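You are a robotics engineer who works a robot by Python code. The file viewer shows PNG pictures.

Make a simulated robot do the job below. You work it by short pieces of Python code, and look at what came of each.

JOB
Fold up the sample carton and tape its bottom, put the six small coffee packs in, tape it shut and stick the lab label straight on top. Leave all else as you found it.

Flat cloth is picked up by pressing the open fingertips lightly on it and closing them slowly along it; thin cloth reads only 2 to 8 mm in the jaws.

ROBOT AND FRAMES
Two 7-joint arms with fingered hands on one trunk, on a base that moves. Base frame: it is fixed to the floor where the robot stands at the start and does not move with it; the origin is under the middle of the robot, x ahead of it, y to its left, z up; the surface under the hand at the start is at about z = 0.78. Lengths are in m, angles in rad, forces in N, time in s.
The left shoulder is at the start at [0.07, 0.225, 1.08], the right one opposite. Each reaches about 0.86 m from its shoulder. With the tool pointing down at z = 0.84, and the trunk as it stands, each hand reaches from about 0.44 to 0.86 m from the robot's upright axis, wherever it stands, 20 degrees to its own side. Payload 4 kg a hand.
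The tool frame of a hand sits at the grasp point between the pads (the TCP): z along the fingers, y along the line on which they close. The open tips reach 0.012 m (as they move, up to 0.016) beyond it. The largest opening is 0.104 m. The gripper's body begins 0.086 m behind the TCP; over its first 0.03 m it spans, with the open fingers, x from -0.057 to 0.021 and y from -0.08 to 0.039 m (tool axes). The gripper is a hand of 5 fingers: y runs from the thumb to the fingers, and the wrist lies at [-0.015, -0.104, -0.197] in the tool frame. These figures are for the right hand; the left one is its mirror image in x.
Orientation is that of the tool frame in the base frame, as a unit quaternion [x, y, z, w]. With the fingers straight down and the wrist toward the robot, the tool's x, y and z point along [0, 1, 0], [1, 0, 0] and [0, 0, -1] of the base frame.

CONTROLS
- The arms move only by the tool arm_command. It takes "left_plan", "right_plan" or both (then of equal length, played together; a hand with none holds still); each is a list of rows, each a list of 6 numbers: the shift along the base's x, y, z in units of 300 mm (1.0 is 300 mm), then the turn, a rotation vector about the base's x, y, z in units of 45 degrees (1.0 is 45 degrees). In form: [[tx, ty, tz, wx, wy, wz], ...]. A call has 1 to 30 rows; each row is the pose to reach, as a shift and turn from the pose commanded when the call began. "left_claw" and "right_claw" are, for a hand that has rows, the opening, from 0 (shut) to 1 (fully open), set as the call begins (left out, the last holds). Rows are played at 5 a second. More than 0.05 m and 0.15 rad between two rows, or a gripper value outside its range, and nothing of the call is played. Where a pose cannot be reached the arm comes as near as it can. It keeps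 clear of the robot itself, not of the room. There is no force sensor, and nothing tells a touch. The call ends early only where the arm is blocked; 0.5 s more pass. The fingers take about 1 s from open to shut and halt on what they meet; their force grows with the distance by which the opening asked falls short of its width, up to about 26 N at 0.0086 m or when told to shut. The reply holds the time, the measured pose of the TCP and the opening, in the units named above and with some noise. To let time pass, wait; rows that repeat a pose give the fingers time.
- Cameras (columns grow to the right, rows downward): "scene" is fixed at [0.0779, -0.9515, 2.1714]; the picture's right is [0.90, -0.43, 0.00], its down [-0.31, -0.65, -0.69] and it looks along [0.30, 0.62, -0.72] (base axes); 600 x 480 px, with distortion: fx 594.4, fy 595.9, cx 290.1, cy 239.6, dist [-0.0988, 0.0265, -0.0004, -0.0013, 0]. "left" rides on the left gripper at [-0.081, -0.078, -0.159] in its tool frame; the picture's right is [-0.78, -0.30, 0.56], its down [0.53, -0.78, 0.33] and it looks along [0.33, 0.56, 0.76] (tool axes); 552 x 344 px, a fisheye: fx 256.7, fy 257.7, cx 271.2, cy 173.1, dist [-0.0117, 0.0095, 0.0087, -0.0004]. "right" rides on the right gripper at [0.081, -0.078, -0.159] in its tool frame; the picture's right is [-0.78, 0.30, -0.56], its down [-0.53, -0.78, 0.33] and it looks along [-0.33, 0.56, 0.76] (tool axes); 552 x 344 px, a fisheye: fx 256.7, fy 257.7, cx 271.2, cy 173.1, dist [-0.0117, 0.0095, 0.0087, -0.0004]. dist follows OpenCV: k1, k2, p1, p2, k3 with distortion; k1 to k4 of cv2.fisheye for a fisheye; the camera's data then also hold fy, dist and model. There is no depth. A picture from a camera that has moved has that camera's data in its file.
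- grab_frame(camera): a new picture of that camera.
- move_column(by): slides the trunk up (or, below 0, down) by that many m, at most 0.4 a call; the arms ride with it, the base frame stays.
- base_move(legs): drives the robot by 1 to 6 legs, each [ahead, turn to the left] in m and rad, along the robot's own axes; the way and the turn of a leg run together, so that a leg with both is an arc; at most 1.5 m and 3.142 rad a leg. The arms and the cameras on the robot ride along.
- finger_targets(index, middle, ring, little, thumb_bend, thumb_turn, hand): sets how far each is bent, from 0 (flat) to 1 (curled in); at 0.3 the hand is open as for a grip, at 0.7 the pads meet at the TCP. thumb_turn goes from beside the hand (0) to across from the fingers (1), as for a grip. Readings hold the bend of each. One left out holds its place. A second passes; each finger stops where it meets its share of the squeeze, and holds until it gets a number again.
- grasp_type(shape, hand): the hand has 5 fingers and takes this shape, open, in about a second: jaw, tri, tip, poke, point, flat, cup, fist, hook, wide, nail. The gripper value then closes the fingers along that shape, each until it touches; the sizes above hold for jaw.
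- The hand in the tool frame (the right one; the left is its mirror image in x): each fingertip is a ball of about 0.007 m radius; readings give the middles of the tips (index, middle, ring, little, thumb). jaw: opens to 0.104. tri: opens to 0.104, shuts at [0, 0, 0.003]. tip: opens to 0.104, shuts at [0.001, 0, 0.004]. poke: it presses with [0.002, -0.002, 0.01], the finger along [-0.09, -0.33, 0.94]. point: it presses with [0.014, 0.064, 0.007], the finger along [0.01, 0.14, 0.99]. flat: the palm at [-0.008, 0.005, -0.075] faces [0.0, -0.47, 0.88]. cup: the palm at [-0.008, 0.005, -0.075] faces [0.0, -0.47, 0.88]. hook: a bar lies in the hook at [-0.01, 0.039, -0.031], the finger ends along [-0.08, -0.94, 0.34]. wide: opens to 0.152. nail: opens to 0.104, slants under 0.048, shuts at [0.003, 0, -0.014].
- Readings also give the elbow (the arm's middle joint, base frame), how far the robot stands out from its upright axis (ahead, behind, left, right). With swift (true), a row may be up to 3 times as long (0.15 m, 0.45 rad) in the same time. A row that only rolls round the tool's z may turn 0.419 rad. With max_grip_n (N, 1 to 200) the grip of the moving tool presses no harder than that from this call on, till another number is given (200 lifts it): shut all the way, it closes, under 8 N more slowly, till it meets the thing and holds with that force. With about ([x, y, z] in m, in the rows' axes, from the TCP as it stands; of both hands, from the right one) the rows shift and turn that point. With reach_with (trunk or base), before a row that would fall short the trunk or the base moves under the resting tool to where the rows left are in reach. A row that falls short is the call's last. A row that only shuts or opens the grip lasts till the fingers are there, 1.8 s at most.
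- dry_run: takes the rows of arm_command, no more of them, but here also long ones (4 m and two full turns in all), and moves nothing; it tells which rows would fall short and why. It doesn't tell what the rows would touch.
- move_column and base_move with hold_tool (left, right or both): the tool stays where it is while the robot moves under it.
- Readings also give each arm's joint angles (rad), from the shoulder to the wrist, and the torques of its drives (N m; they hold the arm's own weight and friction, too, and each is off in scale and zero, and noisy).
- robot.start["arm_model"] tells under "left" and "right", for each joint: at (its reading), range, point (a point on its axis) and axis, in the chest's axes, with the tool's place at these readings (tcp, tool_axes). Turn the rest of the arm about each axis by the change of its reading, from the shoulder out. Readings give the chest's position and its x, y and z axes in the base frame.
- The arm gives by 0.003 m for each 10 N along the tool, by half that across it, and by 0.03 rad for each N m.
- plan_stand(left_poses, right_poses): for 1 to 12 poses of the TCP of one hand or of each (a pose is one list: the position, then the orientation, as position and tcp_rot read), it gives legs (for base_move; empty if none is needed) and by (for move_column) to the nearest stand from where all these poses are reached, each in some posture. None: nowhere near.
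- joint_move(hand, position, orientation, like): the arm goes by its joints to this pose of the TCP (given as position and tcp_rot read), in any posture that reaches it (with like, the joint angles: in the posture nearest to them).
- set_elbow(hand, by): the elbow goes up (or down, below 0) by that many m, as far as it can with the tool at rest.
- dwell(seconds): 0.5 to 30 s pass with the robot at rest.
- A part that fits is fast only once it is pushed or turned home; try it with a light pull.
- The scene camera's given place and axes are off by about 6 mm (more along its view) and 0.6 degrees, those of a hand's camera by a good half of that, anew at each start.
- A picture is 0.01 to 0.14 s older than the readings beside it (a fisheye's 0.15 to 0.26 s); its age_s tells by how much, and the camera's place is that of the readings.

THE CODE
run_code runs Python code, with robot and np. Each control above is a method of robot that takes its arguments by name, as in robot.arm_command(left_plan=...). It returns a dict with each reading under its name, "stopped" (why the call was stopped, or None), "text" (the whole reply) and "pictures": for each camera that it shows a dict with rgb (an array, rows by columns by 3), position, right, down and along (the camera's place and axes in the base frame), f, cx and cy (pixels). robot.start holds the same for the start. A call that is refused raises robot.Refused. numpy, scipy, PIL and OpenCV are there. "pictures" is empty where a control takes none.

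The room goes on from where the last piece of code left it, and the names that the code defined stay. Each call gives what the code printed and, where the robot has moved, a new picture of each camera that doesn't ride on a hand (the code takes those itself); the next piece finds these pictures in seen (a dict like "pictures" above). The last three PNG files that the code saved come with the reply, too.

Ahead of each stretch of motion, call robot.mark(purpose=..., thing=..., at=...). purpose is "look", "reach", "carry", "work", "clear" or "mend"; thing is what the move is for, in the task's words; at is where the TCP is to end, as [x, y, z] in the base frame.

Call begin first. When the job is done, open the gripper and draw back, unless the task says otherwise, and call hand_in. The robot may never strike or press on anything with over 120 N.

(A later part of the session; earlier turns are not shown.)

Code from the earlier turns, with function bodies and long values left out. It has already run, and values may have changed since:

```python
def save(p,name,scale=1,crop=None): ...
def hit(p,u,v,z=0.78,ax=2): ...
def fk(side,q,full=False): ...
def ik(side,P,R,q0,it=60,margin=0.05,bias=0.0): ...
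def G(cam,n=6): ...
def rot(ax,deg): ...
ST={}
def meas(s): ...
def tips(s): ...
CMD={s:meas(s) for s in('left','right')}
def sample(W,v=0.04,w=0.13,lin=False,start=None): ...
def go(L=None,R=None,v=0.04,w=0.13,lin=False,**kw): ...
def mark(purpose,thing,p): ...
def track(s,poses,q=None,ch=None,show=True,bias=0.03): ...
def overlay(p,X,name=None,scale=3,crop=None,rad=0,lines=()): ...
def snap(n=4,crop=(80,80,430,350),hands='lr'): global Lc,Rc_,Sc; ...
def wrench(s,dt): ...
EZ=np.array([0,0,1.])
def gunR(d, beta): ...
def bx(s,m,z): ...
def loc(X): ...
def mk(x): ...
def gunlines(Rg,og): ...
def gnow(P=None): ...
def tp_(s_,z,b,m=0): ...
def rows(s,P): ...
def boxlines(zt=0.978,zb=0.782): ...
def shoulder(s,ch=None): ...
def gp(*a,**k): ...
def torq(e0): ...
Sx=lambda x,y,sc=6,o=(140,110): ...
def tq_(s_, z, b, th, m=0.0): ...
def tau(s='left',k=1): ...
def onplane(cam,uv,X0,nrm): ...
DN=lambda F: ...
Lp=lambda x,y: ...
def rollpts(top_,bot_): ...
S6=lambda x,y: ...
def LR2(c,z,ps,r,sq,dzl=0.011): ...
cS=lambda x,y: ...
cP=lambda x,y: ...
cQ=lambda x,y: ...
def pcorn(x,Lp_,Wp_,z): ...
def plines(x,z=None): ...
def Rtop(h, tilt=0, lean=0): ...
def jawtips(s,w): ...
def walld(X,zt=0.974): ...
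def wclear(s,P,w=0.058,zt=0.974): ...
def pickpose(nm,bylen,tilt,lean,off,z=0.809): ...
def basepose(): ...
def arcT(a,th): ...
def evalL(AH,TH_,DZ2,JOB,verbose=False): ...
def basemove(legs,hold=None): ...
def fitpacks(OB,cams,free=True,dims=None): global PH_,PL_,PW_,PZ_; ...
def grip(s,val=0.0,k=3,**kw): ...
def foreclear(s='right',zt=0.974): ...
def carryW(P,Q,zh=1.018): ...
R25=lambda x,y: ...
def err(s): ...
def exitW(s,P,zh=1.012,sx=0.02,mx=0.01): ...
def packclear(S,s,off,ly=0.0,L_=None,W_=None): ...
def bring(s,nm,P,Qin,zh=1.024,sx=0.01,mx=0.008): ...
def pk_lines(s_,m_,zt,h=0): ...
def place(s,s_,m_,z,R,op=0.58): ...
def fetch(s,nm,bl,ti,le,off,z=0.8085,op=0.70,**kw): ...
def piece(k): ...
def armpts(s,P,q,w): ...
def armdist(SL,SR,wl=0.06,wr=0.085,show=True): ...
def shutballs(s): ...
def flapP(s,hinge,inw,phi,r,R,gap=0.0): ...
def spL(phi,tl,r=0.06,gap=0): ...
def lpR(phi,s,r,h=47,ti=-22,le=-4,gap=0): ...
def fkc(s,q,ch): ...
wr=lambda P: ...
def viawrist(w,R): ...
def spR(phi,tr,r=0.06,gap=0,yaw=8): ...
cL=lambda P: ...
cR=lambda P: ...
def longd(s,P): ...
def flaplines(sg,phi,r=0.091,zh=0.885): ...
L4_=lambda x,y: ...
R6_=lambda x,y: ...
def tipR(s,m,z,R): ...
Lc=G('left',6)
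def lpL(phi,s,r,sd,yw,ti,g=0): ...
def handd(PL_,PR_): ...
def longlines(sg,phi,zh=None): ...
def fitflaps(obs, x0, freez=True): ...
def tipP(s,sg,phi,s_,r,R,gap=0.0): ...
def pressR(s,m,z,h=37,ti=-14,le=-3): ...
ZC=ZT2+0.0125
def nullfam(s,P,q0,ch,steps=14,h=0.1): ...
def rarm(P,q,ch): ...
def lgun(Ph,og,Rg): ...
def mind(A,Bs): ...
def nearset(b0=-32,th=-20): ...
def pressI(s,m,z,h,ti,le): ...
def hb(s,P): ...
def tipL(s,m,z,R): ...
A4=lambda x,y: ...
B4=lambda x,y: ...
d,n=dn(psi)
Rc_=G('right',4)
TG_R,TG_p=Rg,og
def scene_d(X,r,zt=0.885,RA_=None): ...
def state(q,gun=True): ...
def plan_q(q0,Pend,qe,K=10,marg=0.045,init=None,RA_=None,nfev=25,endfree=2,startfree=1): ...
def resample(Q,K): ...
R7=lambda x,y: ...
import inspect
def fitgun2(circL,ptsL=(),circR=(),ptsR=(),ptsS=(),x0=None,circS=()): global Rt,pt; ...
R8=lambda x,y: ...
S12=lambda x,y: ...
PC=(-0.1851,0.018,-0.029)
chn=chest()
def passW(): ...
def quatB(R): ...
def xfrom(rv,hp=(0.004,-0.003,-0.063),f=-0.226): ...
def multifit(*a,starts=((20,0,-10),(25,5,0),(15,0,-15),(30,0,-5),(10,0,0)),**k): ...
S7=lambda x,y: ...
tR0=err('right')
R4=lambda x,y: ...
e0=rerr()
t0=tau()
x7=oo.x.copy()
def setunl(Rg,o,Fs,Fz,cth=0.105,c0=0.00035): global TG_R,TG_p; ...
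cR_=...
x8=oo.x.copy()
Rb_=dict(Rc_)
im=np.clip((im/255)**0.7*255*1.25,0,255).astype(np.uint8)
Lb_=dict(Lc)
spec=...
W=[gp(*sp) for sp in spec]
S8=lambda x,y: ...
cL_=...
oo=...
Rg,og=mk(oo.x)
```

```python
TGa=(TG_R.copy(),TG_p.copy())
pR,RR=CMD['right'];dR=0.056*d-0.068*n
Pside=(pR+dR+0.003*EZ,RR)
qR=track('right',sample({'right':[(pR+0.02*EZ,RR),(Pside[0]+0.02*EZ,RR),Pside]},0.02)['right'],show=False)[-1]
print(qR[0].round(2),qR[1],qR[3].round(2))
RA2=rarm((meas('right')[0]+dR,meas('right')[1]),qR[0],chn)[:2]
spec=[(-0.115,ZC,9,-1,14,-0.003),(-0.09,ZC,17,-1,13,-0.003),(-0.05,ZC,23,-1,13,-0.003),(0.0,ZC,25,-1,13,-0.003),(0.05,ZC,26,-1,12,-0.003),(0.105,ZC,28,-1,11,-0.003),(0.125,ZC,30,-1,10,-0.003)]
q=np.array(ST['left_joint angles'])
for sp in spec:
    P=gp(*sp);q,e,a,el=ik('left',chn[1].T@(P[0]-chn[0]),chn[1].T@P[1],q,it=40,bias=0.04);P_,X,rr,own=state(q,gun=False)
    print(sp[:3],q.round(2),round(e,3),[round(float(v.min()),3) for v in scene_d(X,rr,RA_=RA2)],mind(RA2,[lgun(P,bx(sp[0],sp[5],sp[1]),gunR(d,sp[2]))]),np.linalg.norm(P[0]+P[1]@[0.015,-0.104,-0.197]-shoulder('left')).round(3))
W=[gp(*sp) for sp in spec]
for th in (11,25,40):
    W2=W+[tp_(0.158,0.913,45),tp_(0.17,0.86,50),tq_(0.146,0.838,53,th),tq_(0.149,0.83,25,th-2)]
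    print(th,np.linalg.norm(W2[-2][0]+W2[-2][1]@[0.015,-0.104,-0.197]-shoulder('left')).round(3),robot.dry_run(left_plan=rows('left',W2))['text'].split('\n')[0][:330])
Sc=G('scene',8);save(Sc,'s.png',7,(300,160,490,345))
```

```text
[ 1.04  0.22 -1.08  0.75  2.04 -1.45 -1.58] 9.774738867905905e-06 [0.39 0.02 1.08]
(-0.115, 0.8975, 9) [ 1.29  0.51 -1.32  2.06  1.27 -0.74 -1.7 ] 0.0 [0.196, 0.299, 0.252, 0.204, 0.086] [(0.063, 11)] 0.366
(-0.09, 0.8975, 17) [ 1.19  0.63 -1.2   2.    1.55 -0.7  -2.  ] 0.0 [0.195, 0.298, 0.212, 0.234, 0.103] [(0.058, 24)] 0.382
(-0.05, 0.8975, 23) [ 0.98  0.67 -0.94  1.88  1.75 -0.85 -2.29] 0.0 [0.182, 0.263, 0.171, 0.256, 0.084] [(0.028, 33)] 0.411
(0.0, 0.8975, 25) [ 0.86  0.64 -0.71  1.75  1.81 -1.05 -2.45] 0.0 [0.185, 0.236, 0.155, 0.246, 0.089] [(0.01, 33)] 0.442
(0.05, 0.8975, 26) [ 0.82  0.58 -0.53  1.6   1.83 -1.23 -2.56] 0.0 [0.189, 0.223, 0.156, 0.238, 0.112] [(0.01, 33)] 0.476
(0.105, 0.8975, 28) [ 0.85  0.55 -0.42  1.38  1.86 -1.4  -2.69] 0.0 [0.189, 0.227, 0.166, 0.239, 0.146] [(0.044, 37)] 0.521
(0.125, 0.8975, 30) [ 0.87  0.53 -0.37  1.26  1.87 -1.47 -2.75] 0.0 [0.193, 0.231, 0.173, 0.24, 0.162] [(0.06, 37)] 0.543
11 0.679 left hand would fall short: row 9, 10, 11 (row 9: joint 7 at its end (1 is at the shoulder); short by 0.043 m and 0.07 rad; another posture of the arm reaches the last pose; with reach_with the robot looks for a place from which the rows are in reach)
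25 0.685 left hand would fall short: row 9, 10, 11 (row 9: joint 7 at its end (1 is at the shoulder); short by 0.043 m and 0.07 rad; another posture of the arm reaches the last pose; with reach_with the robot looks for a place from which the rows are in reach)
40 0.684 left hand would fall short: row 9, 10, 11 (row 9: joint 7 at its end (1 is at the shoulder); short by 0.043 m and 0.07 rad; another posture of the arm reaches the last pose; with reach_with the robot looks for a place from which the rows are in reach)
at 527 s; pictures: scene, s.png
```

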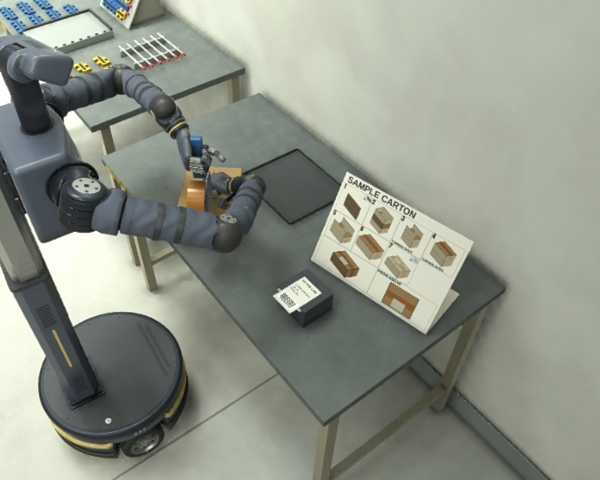

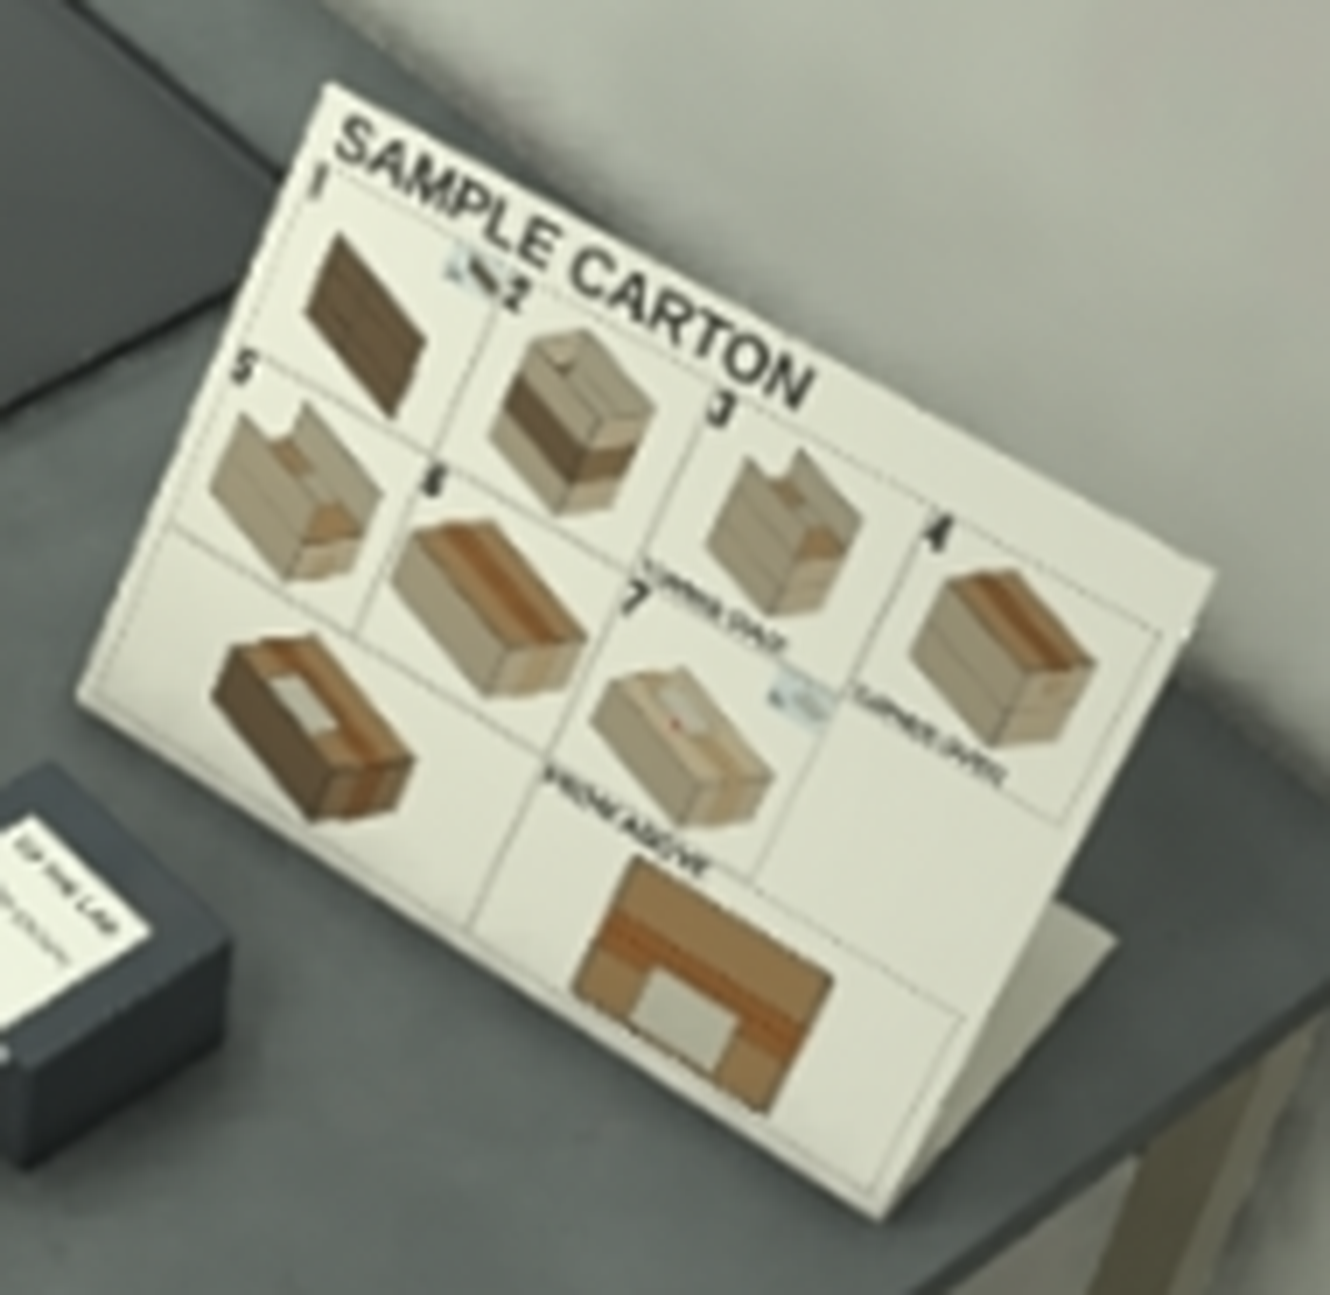

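```python
pb,hb_=basepose();print(pb,np.degrees(hb_))
def chmove(ch,fw,turn,dz):
    h=np.arctan2(ch[1][1,0],ch[1][0,0]);hm=h+np.radians(turn)/2;return (ch[0]+fw*np.array([np.cos(hm),np.sin(hm),0])+dz*EZ,rot(EZ,turn)@ch[1])
Wfar=lambda th:[gp(0.125,ZC,30,-1,10,-0.003),tp_(0.14,0.91,38),tp_(0.158,0.913,45),tp_(0.17,0.86,50),tq_(0.146,0.838,53,th/2),tq_(0.146,0.838,53,th),tq_(0.147,0.83,40,th),tq_(0.149,0.83,25,th-2)]
qneg=np.array([0.87,0.53,-0.37,1.26,1.87,-1.47,-2.75]);qpos=np.array([1.2,0.8,-1.4,1.3,-0.4,1.1,0.0])
for fw,tu,dz in [(0.08,0,0),(0.11,0,0),(0.08,0,-0.12),(0.11,-10,-0.1),(0.11,10,0),(0.0,-15,-0.15)]:
    ch=chmove(chn,fw,tu,dz);print(fw,tu,dz)
    for nm,q0 in(('neg',qneg),('pos',qpos)):
        for th in (11,35):
            q=q0.copy();E=0;qs=[]
            for P in Wfar(th):
                q,e,a,el=ik('left',ch[1].T@(P[0]-ch[0]),ch[1].T@P[1],q,it=50,bias=0.03);E=max(E,e,a*0.1);qs.append(q)
            print('  ',nm,th,round(E,3),qs[5].round(2),(ch[0]+ch[1]@el).round(2))
print('family now')
P=CMD['left']
for q in sorted(nullfam('left',P,np.array(ST['left_joint angles']),chn,steps=16),key=lambda q:q[0])[::3]:
    p,r,pts,ax=fk('left',q,True);print(q.round(2),(chn[0]+chn[1]@pts[3]).round(2))
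```

```text
[0.0609 0.3254 0.    ] -5.483943151126357
0.08 0 0
   neg 11 0.0 [ 0.69  0.36  0.11  0.78  2.01 -1.82 -2.77] [0.4  0.65 0.97]
   neg 35 0.0 [ 0.66  0.23  0.36  0.7   2.06 -1.83 -2.52] [0.4  0.6  0.95]
   pos 11 0.0 [ 0.95  0.73 -1.21  0.78 -0.    1.57 -0.02] [0.43 0.79 1.14]
   pos 35 0.0 [ 0.85  0.64 -1.12  0.7   0.23  1.64  0.19] [0.42 0.78 1.11]
0.11 0 0
   neg 11 0.0 [ 0.55  0.37  0.13  0.99  2.07 -1.78 -2.7 ] [0.41 0.66 0.96]
   neg 35 0.0 [ 0.52  0.23  0.33  0.92  2.14 -1.78 -2.44] [0.4  0.6  0.94]
   pos 11 0.0 [ 0.89  0.84 -1.22  0.98  0.03  1.48 -0.06] [0.43 0.8  1.15]
   pos 35 0.0 [ 0.76  0.76 -1.11  0.92  0.25  1.55  0.14] [0.43 0.79 1.11]
0.08 0 -0.12
   neg 11 0.0 [ 0.72  0.4   0.11  1.1   2.1  -1.68 -2.43] [0.45 0.66 0.9 ]
   neg 35 0.0 [ 0.64  0.24  0.31  1.12  2.16 -1.6  -2.18] [0.44 0.61 0.86]
   pos 11 0.0 [ 1.09  0.91 -1.19  1.1   0.03  1.37  0.17] [0.43 0.8  1.07]
   pos 35 0.0 [ 0.94  0.87 -1.11  1.12  0.3   1.35  0.28] [0.42 0.79 1.04]
0.11 -10 -0.1
   neg 11 0.0 [ 0.4   0.53  0.4   1.35  2.18 -1.69 -2.37] [0.46 0.66 0.89]
   neg 35 0.0 [ 0.38  0.33  0.56  1.35  2.24 -1.62 -2.11] [0.45 0.6  0.85]
   pos 11 0.0 [ 0.88  1.28 -1.18  1.35  0.21  1.36 -0.02] [0.43 0.81 1.11]
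   pos 35 0.0 [ 0.67  1.22 -1.04  1.35  0.49  1.4   0.09] [0.44 0.8  1.09]
0.11 10 0
   neg 11 0.0 [ 0.75  0.22 -0.07  0.75  2.02 -1.78 -2.79] [0.4  0.66 0.97]
   neg 35 0.0 [ 0.71  0.1   0.18  0.67  2.06 -1.8  -2.55] [0.4  0.61 0.96]
   pos 11 0.0 [ 1.    0.53 -1.23  0.75 -0.09  1.55  0.02] [0.43 0.8  1.13]
   pos 35 0.0 [ 0.89  0.45 -1.14  0.67  0.13  1.61  0.22] [0.42 0.78 1.09]
0.0 -15 -0.15
   neg 11 0.0 [ 0.77  0.61  0.34  0.92  2.05 -1.76 -2.43] [0.45 0.64 0.9 ]
   neg 35 0.0 [ 0.72  0.44  0.58  0.97  2.08 -1.67 -2.15] [0.44 0.59 0.86]
   pos 11 0.0 [ 1.1   1.11 -1.16  0.92  0.11  1.48  0.2 ] [0.41 0.77 1.06]
   pos 35 0.0 [ 0.92  1.08 -1.05  0.97  0.41  1.43  0.33] [0.41 0.77 1.03]
family now
[ 0.49 -0.29 -0.41  2.07  0.7  -1.78 -2.32] [0.31 0.43 0.96]
[ 0.66  0.02 -0.62  2.07  0.92 -1.51 -2.06] [0.37 0.52 0.98]
[ 0.91  0.27 -0.89  2.07  1.08 -1.2  -1.86] [0.42 0.59 1.04]
[ 1.21  0.44 -1.21  2.07  1.18 -0.89 -1.69] [0.45 0.64 1.13]
[ 1.54  0.49 -1.56  2.07  1.23 -0.59 -1.52] [0.46 0.66 1.22]
[ 1.85  0.45 -1.89  2.07  1.16 -0.31 -1.27] [0.46 0.64 1.31]
[ 2.01  0.38 -2.07  2.07  0.86 -0.16 -0.87] [0.45 0.62 1.36]
[ 2.08  0.34 -2.14  2.07  0.47 -0.11 -0.43] [0.44 0.61 1.38]
[ 2.12  0.32 -2.18  2.07  0.06 -0.1   0.  ] [0.44 0.61 1.39]
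at 527 s; pictures: none, as the robot has not moved
```

```python
dR=0.056*d-0.071*n;Pside=(pR+dR+0.003*EZ,RR)
WL=[gp(-0.118,ZC,7.5,-1.5,14,-0.003),gp(-0.116,ZC,8.5,-1,15,-0.003),gp(-0.115,ZC,9,-1,15,-0.003),gp(-0.114,ZC,9.5,-1,15,-0.003)]
WR=[(pR+0.019*EZ,RR),(pR+0.5*dR+0.027*EZ,RR),(Pside[0]+0.016*EZ,RR),Pside]
mark('work','carton: steady it beside the seam for taping',Pside[0])
go(L=WL,R=WR,v=[0.01,0.022,0.022,0.008])
print('M',torq(e0),loc(tips('right'))[:3])
snap(n=6,crop=(130,110,290,280))
overlay(Lc,[], 'l.png',2.2);overlay(Rc_,[], 'r.png',2.4,lines=boxlines(0.885));
```

```text
left p [0.5185 0.1712 1.1092] err mm [-4.  -3.9  4.9] rot [0.6 0.8 1. ] w 0.0325 q [ 1.29  0.5  -1.31  2.06  1.25 -0.75 -1.66] elb [0.45 0.66 1.16]
right p [0.6056 0.271  0.8946] err mm [-7.3  3.2  7.2] rot [ 0.5 -0.5  0.2] w 0.0 q [ 1.18  0.3  -1.48  0.83  2.43 -1.3  -1.65] elb [ 0.4  -0.01  1.11]
M -0.19 [[ 0.0038 -0.0709  0.8948]
 [ 0.0133 -0.0821  0.8936]
 [ 0.0335 -0.0827  0.8938]]
at 529 s; pictures: scene, s.png, l.png, r.png
```

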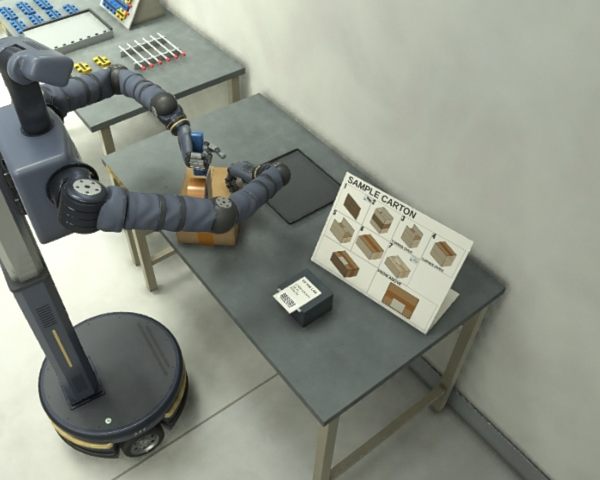

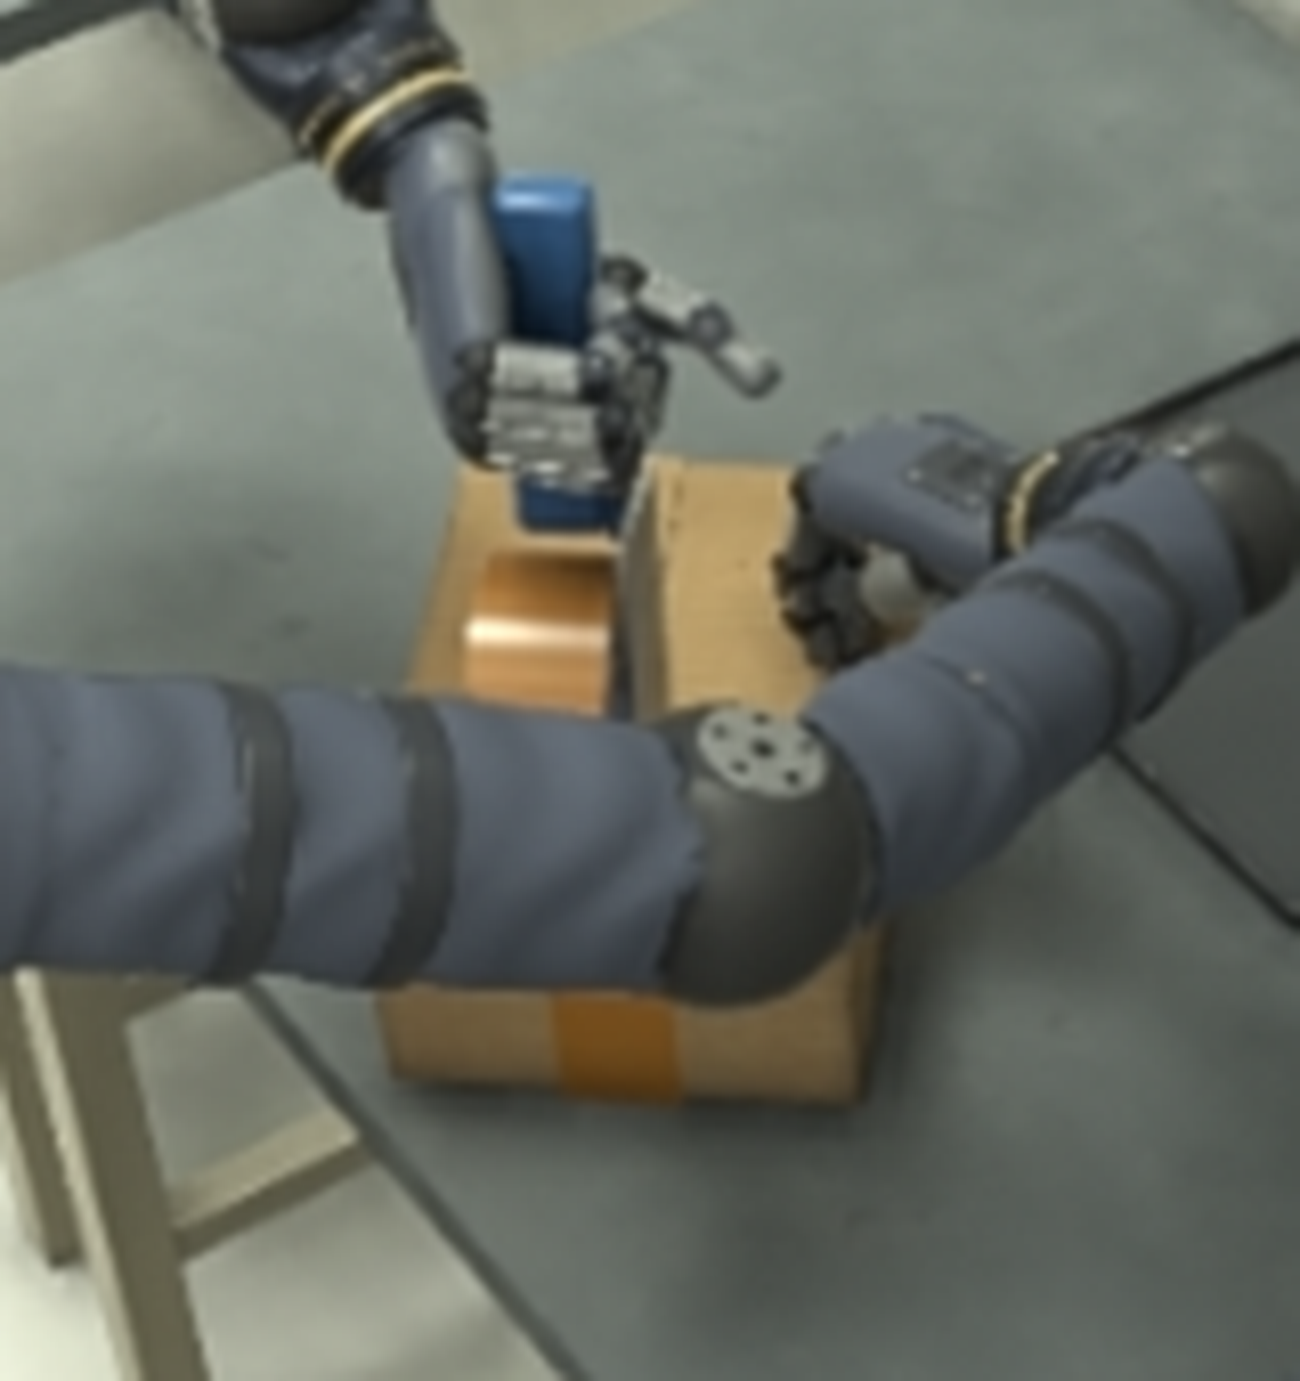

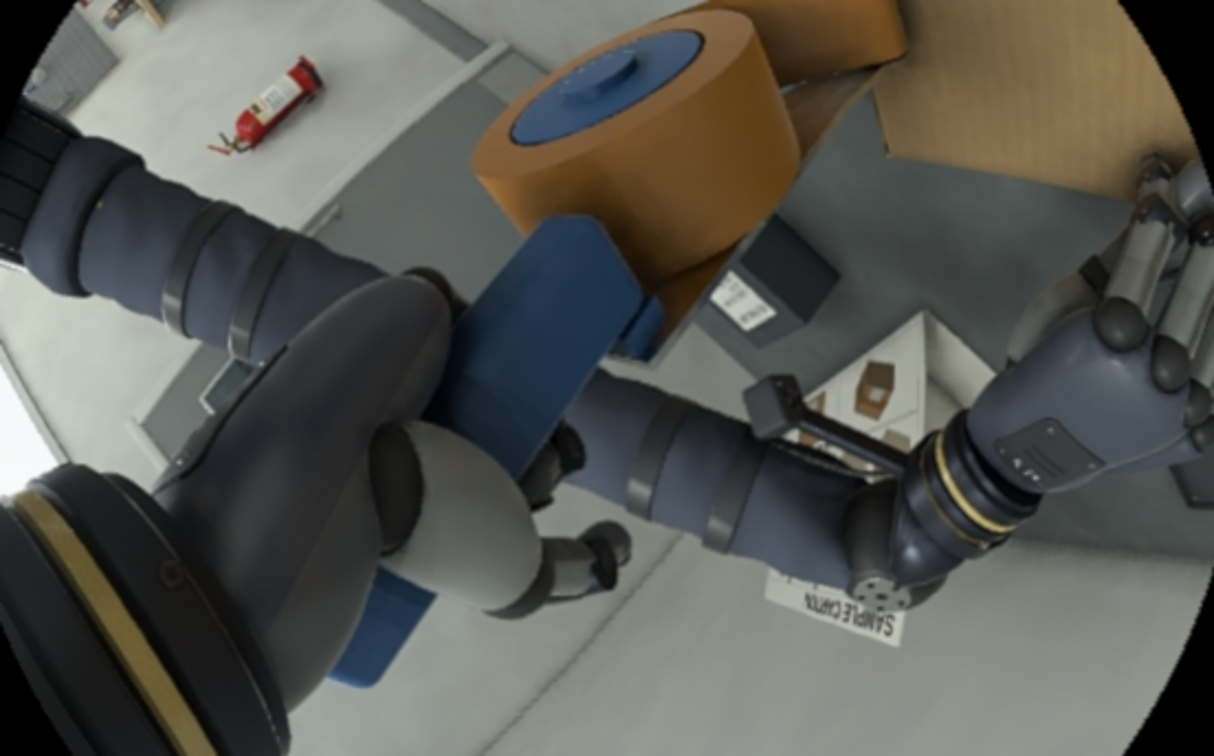

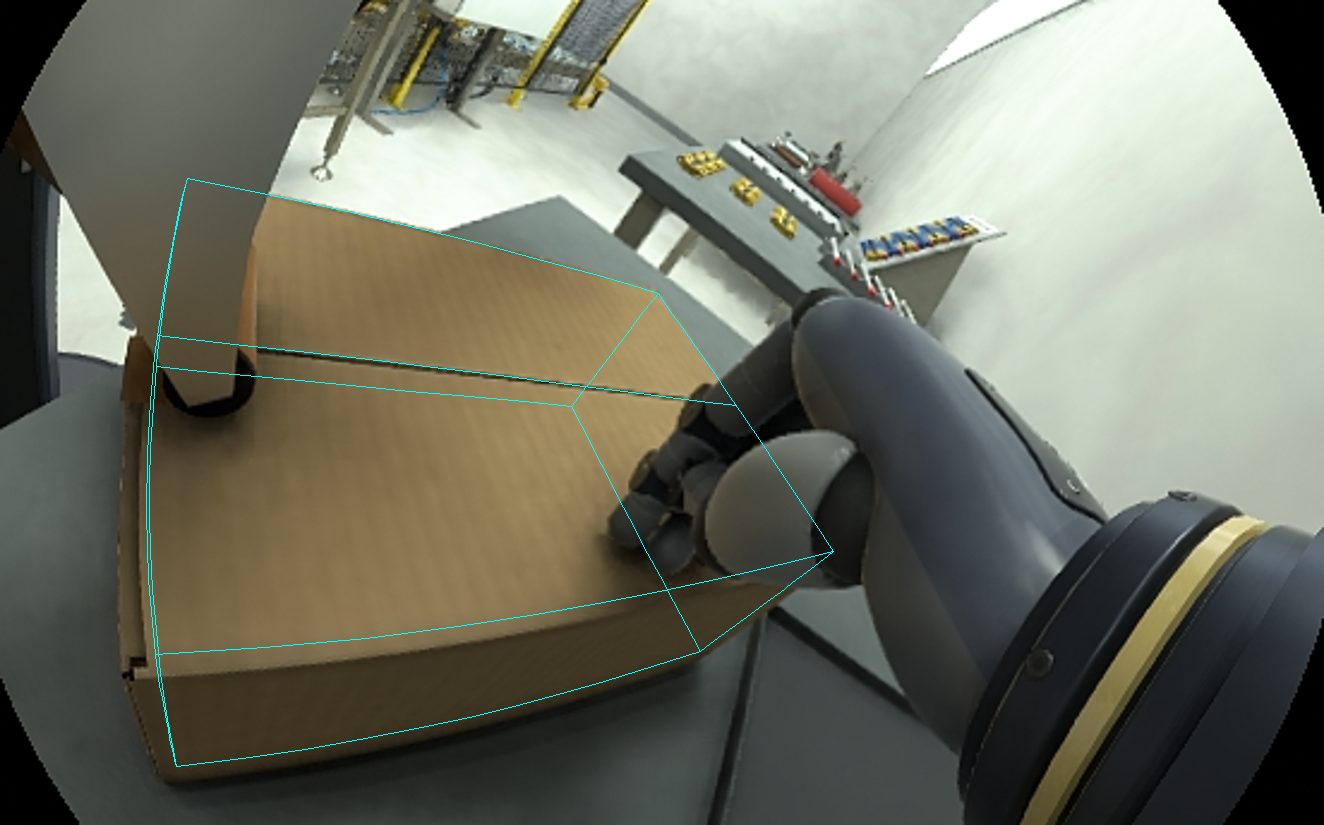

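```python
H24=lambda x,y:Sx(x,y,2.4,(0,0))
print('roller',loc(onplane(Rc_,H24(209,379),bx(0,-0.029,0),n)),'seam',loc(hit(Rc_,*H24(262,352),0.885)),loc(hit(Rc_,*H24(690,399),0.885)),'corners',loc(hit(Rc_,*H24(140,674),0.885)),loc(hit(Rc_,*H24(658,293),0.885)))
spec=[(-0.095,ZC,15,-1,13,-0.003),(-0.07,ZC,20,-1,12,-0.003),(-0.04,ZC,22,-1,12,-0.003)]
W=[gp(*sp) for sp in spec]
mark('work','tape on the carton top: roll along the seam',gp(0.12,ZC,28,-1,10,-0.003)[0])
go(L=W,v=0.02,w=0.075)
print('M',torq(e0),ST['left_bend'])
snap(n=6,crop=(130,90,290,260))
overlay(Lc,[], 'l.png',2.2);overlay(Rc_,[], 'r.png',2.4);
```

```text
roller [-0.1179 -0.029   0.8987] seam [-0.0998 -0.0022  0.885 ] [0.0951 0.0003 0.885 ] corners [-0.1366 -0.0966  0.885 ] [0.1331 0.0923 0.885 ]
left p [0.5945 0.2642 1.1054] err mm [-4.3 -3.9  5.8] rot [-0.1  1.9  1. ] w 0.0325 q [ 1.13  0.74 -1.13  1.88  1.86 -0.73 -2.29] elb [0.41 0.73 1.14]
M 0.52 [0.92, 0.93, 0.93, 0.91, 0.47, 1.0]
at 531 s; pictures: scene, s.png, l.png, r.png
```

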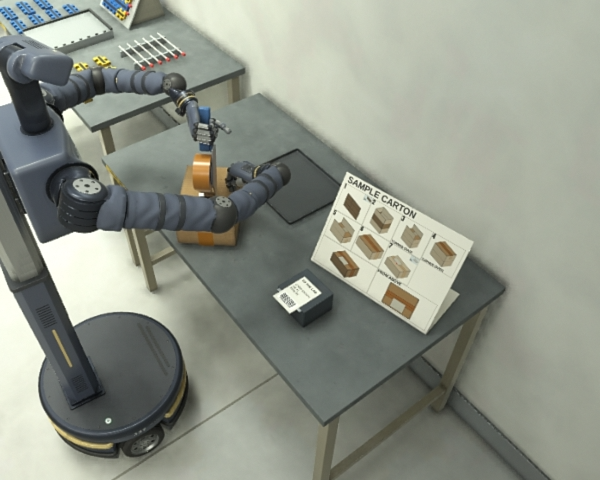

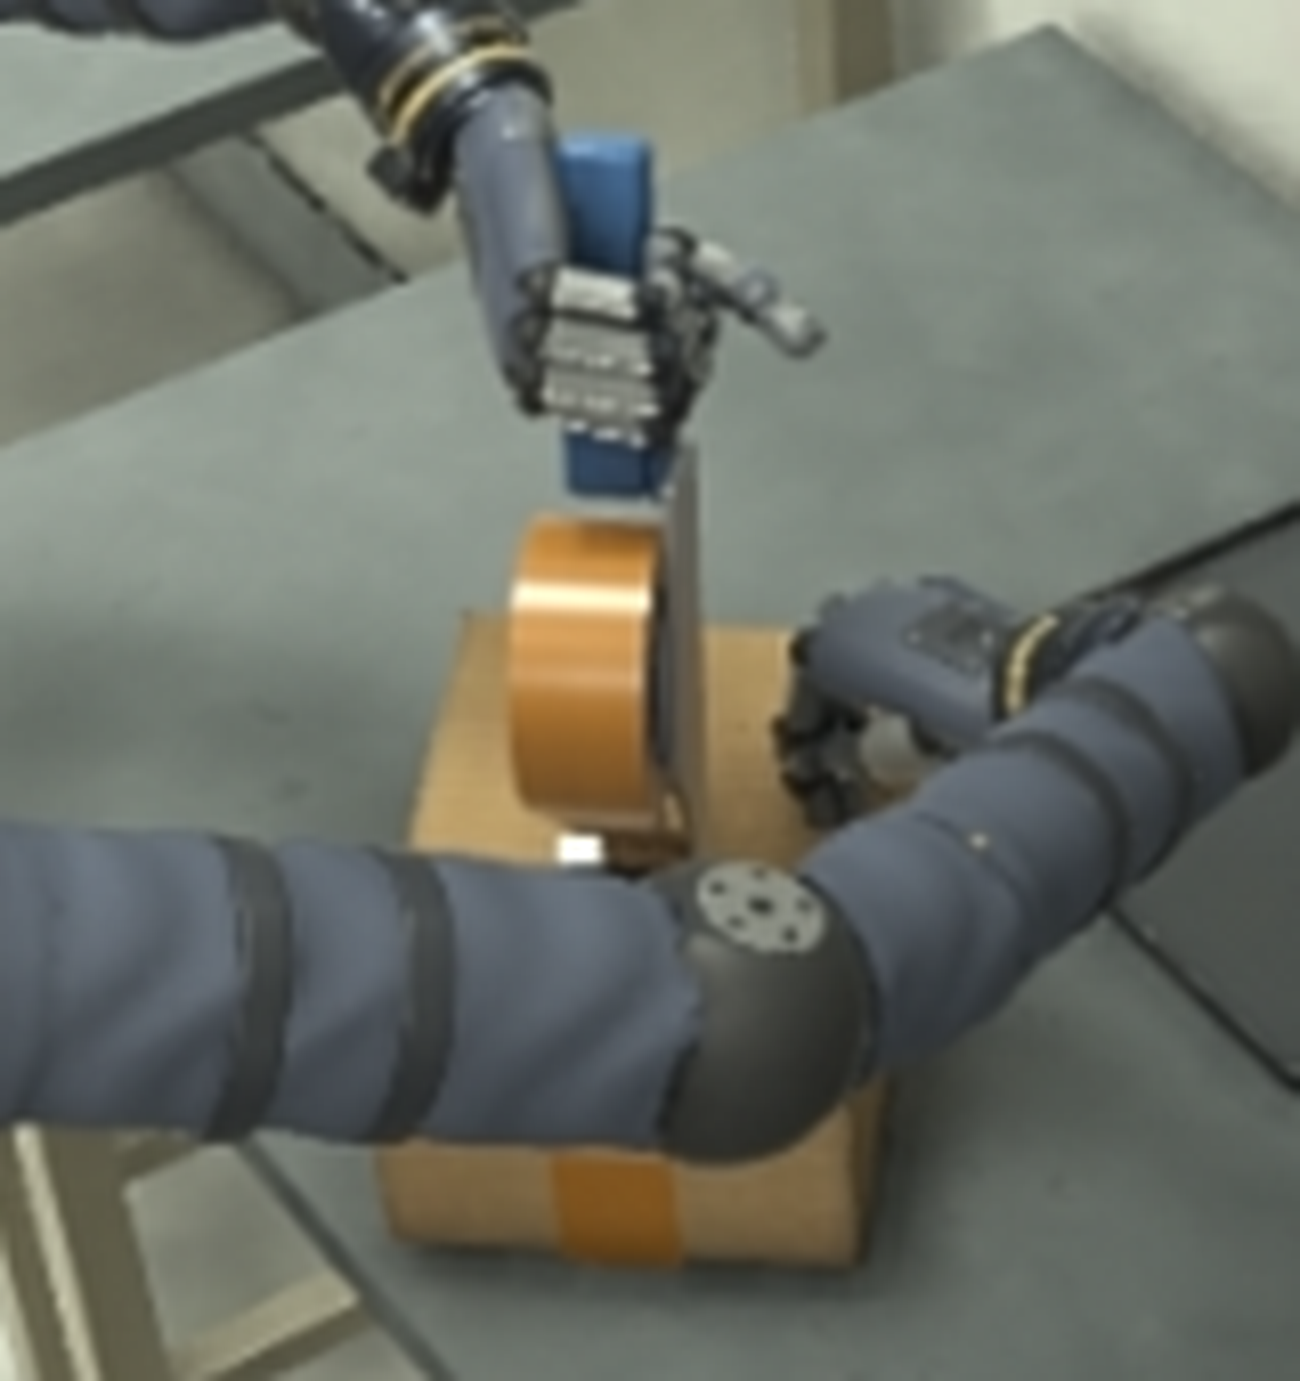

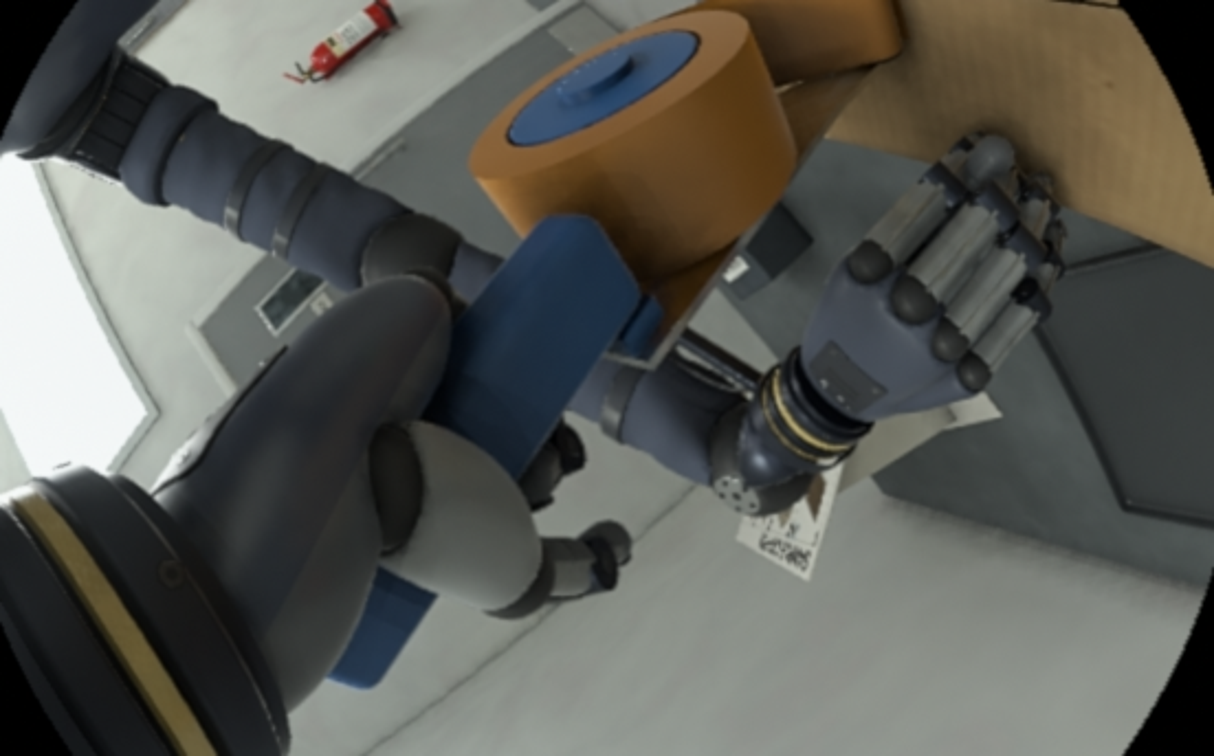

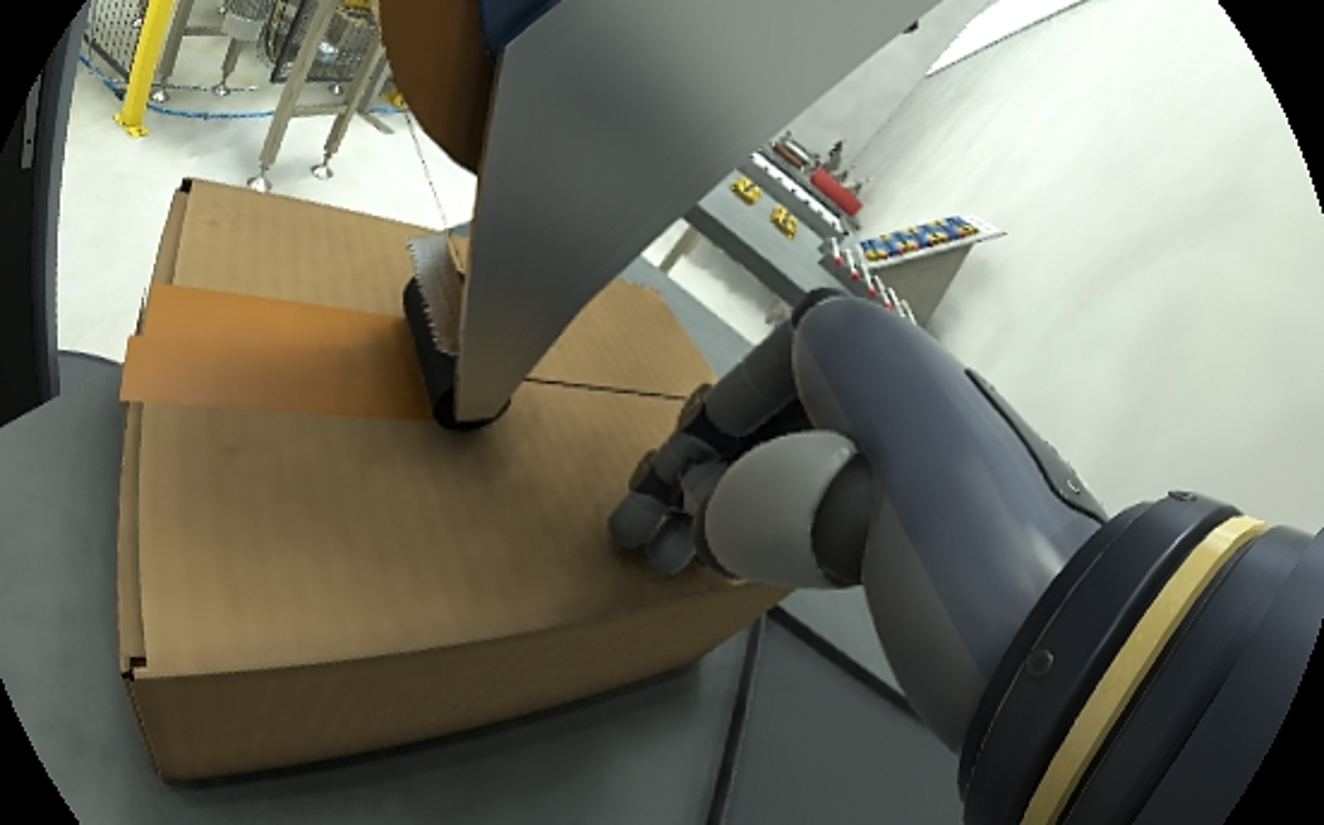

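```python
print('roller',loc(onplane(Rc_,H24(473,393),bx(0,-0.029,0),n)))
spec=[(0.0,ZC,23,-1,12,-0.002),(0.06,ZC,24,-1,12,-0.001),(0.11,ZC,26,-1,11,0.0),(0.126,ZC,28,-1,10,0.0)]
W=[gp(*sp) for sp in spec]
go(L=W,v=0.021,w=0.075)
print('M',torq(e0),ST['left_bend'])
snap(n=6,crop=(130,60,290,260))
overlay(Lc,[], 'l.png',2.2);overlay(Rc_,[], 'r.png',2.4);
```

```text
roller [-0.0412 -0.029   0.9026]
left p [0.7131 0.4139 1.0934] err mm [-2.2 -0.9 -1. ] rot [0.2 0.8 0.8] w 0.0327 q [ 1.06  0.77 -0.89  1.33  2.26 -1.18 -2.85] elb [0.39 0.74 1.12]
M 0.02 [0.92, 0.94, 0.93, 0.92, 0.47, 1.0]
at 533 s; pictures: scene, s.png, l.png, r.png
```

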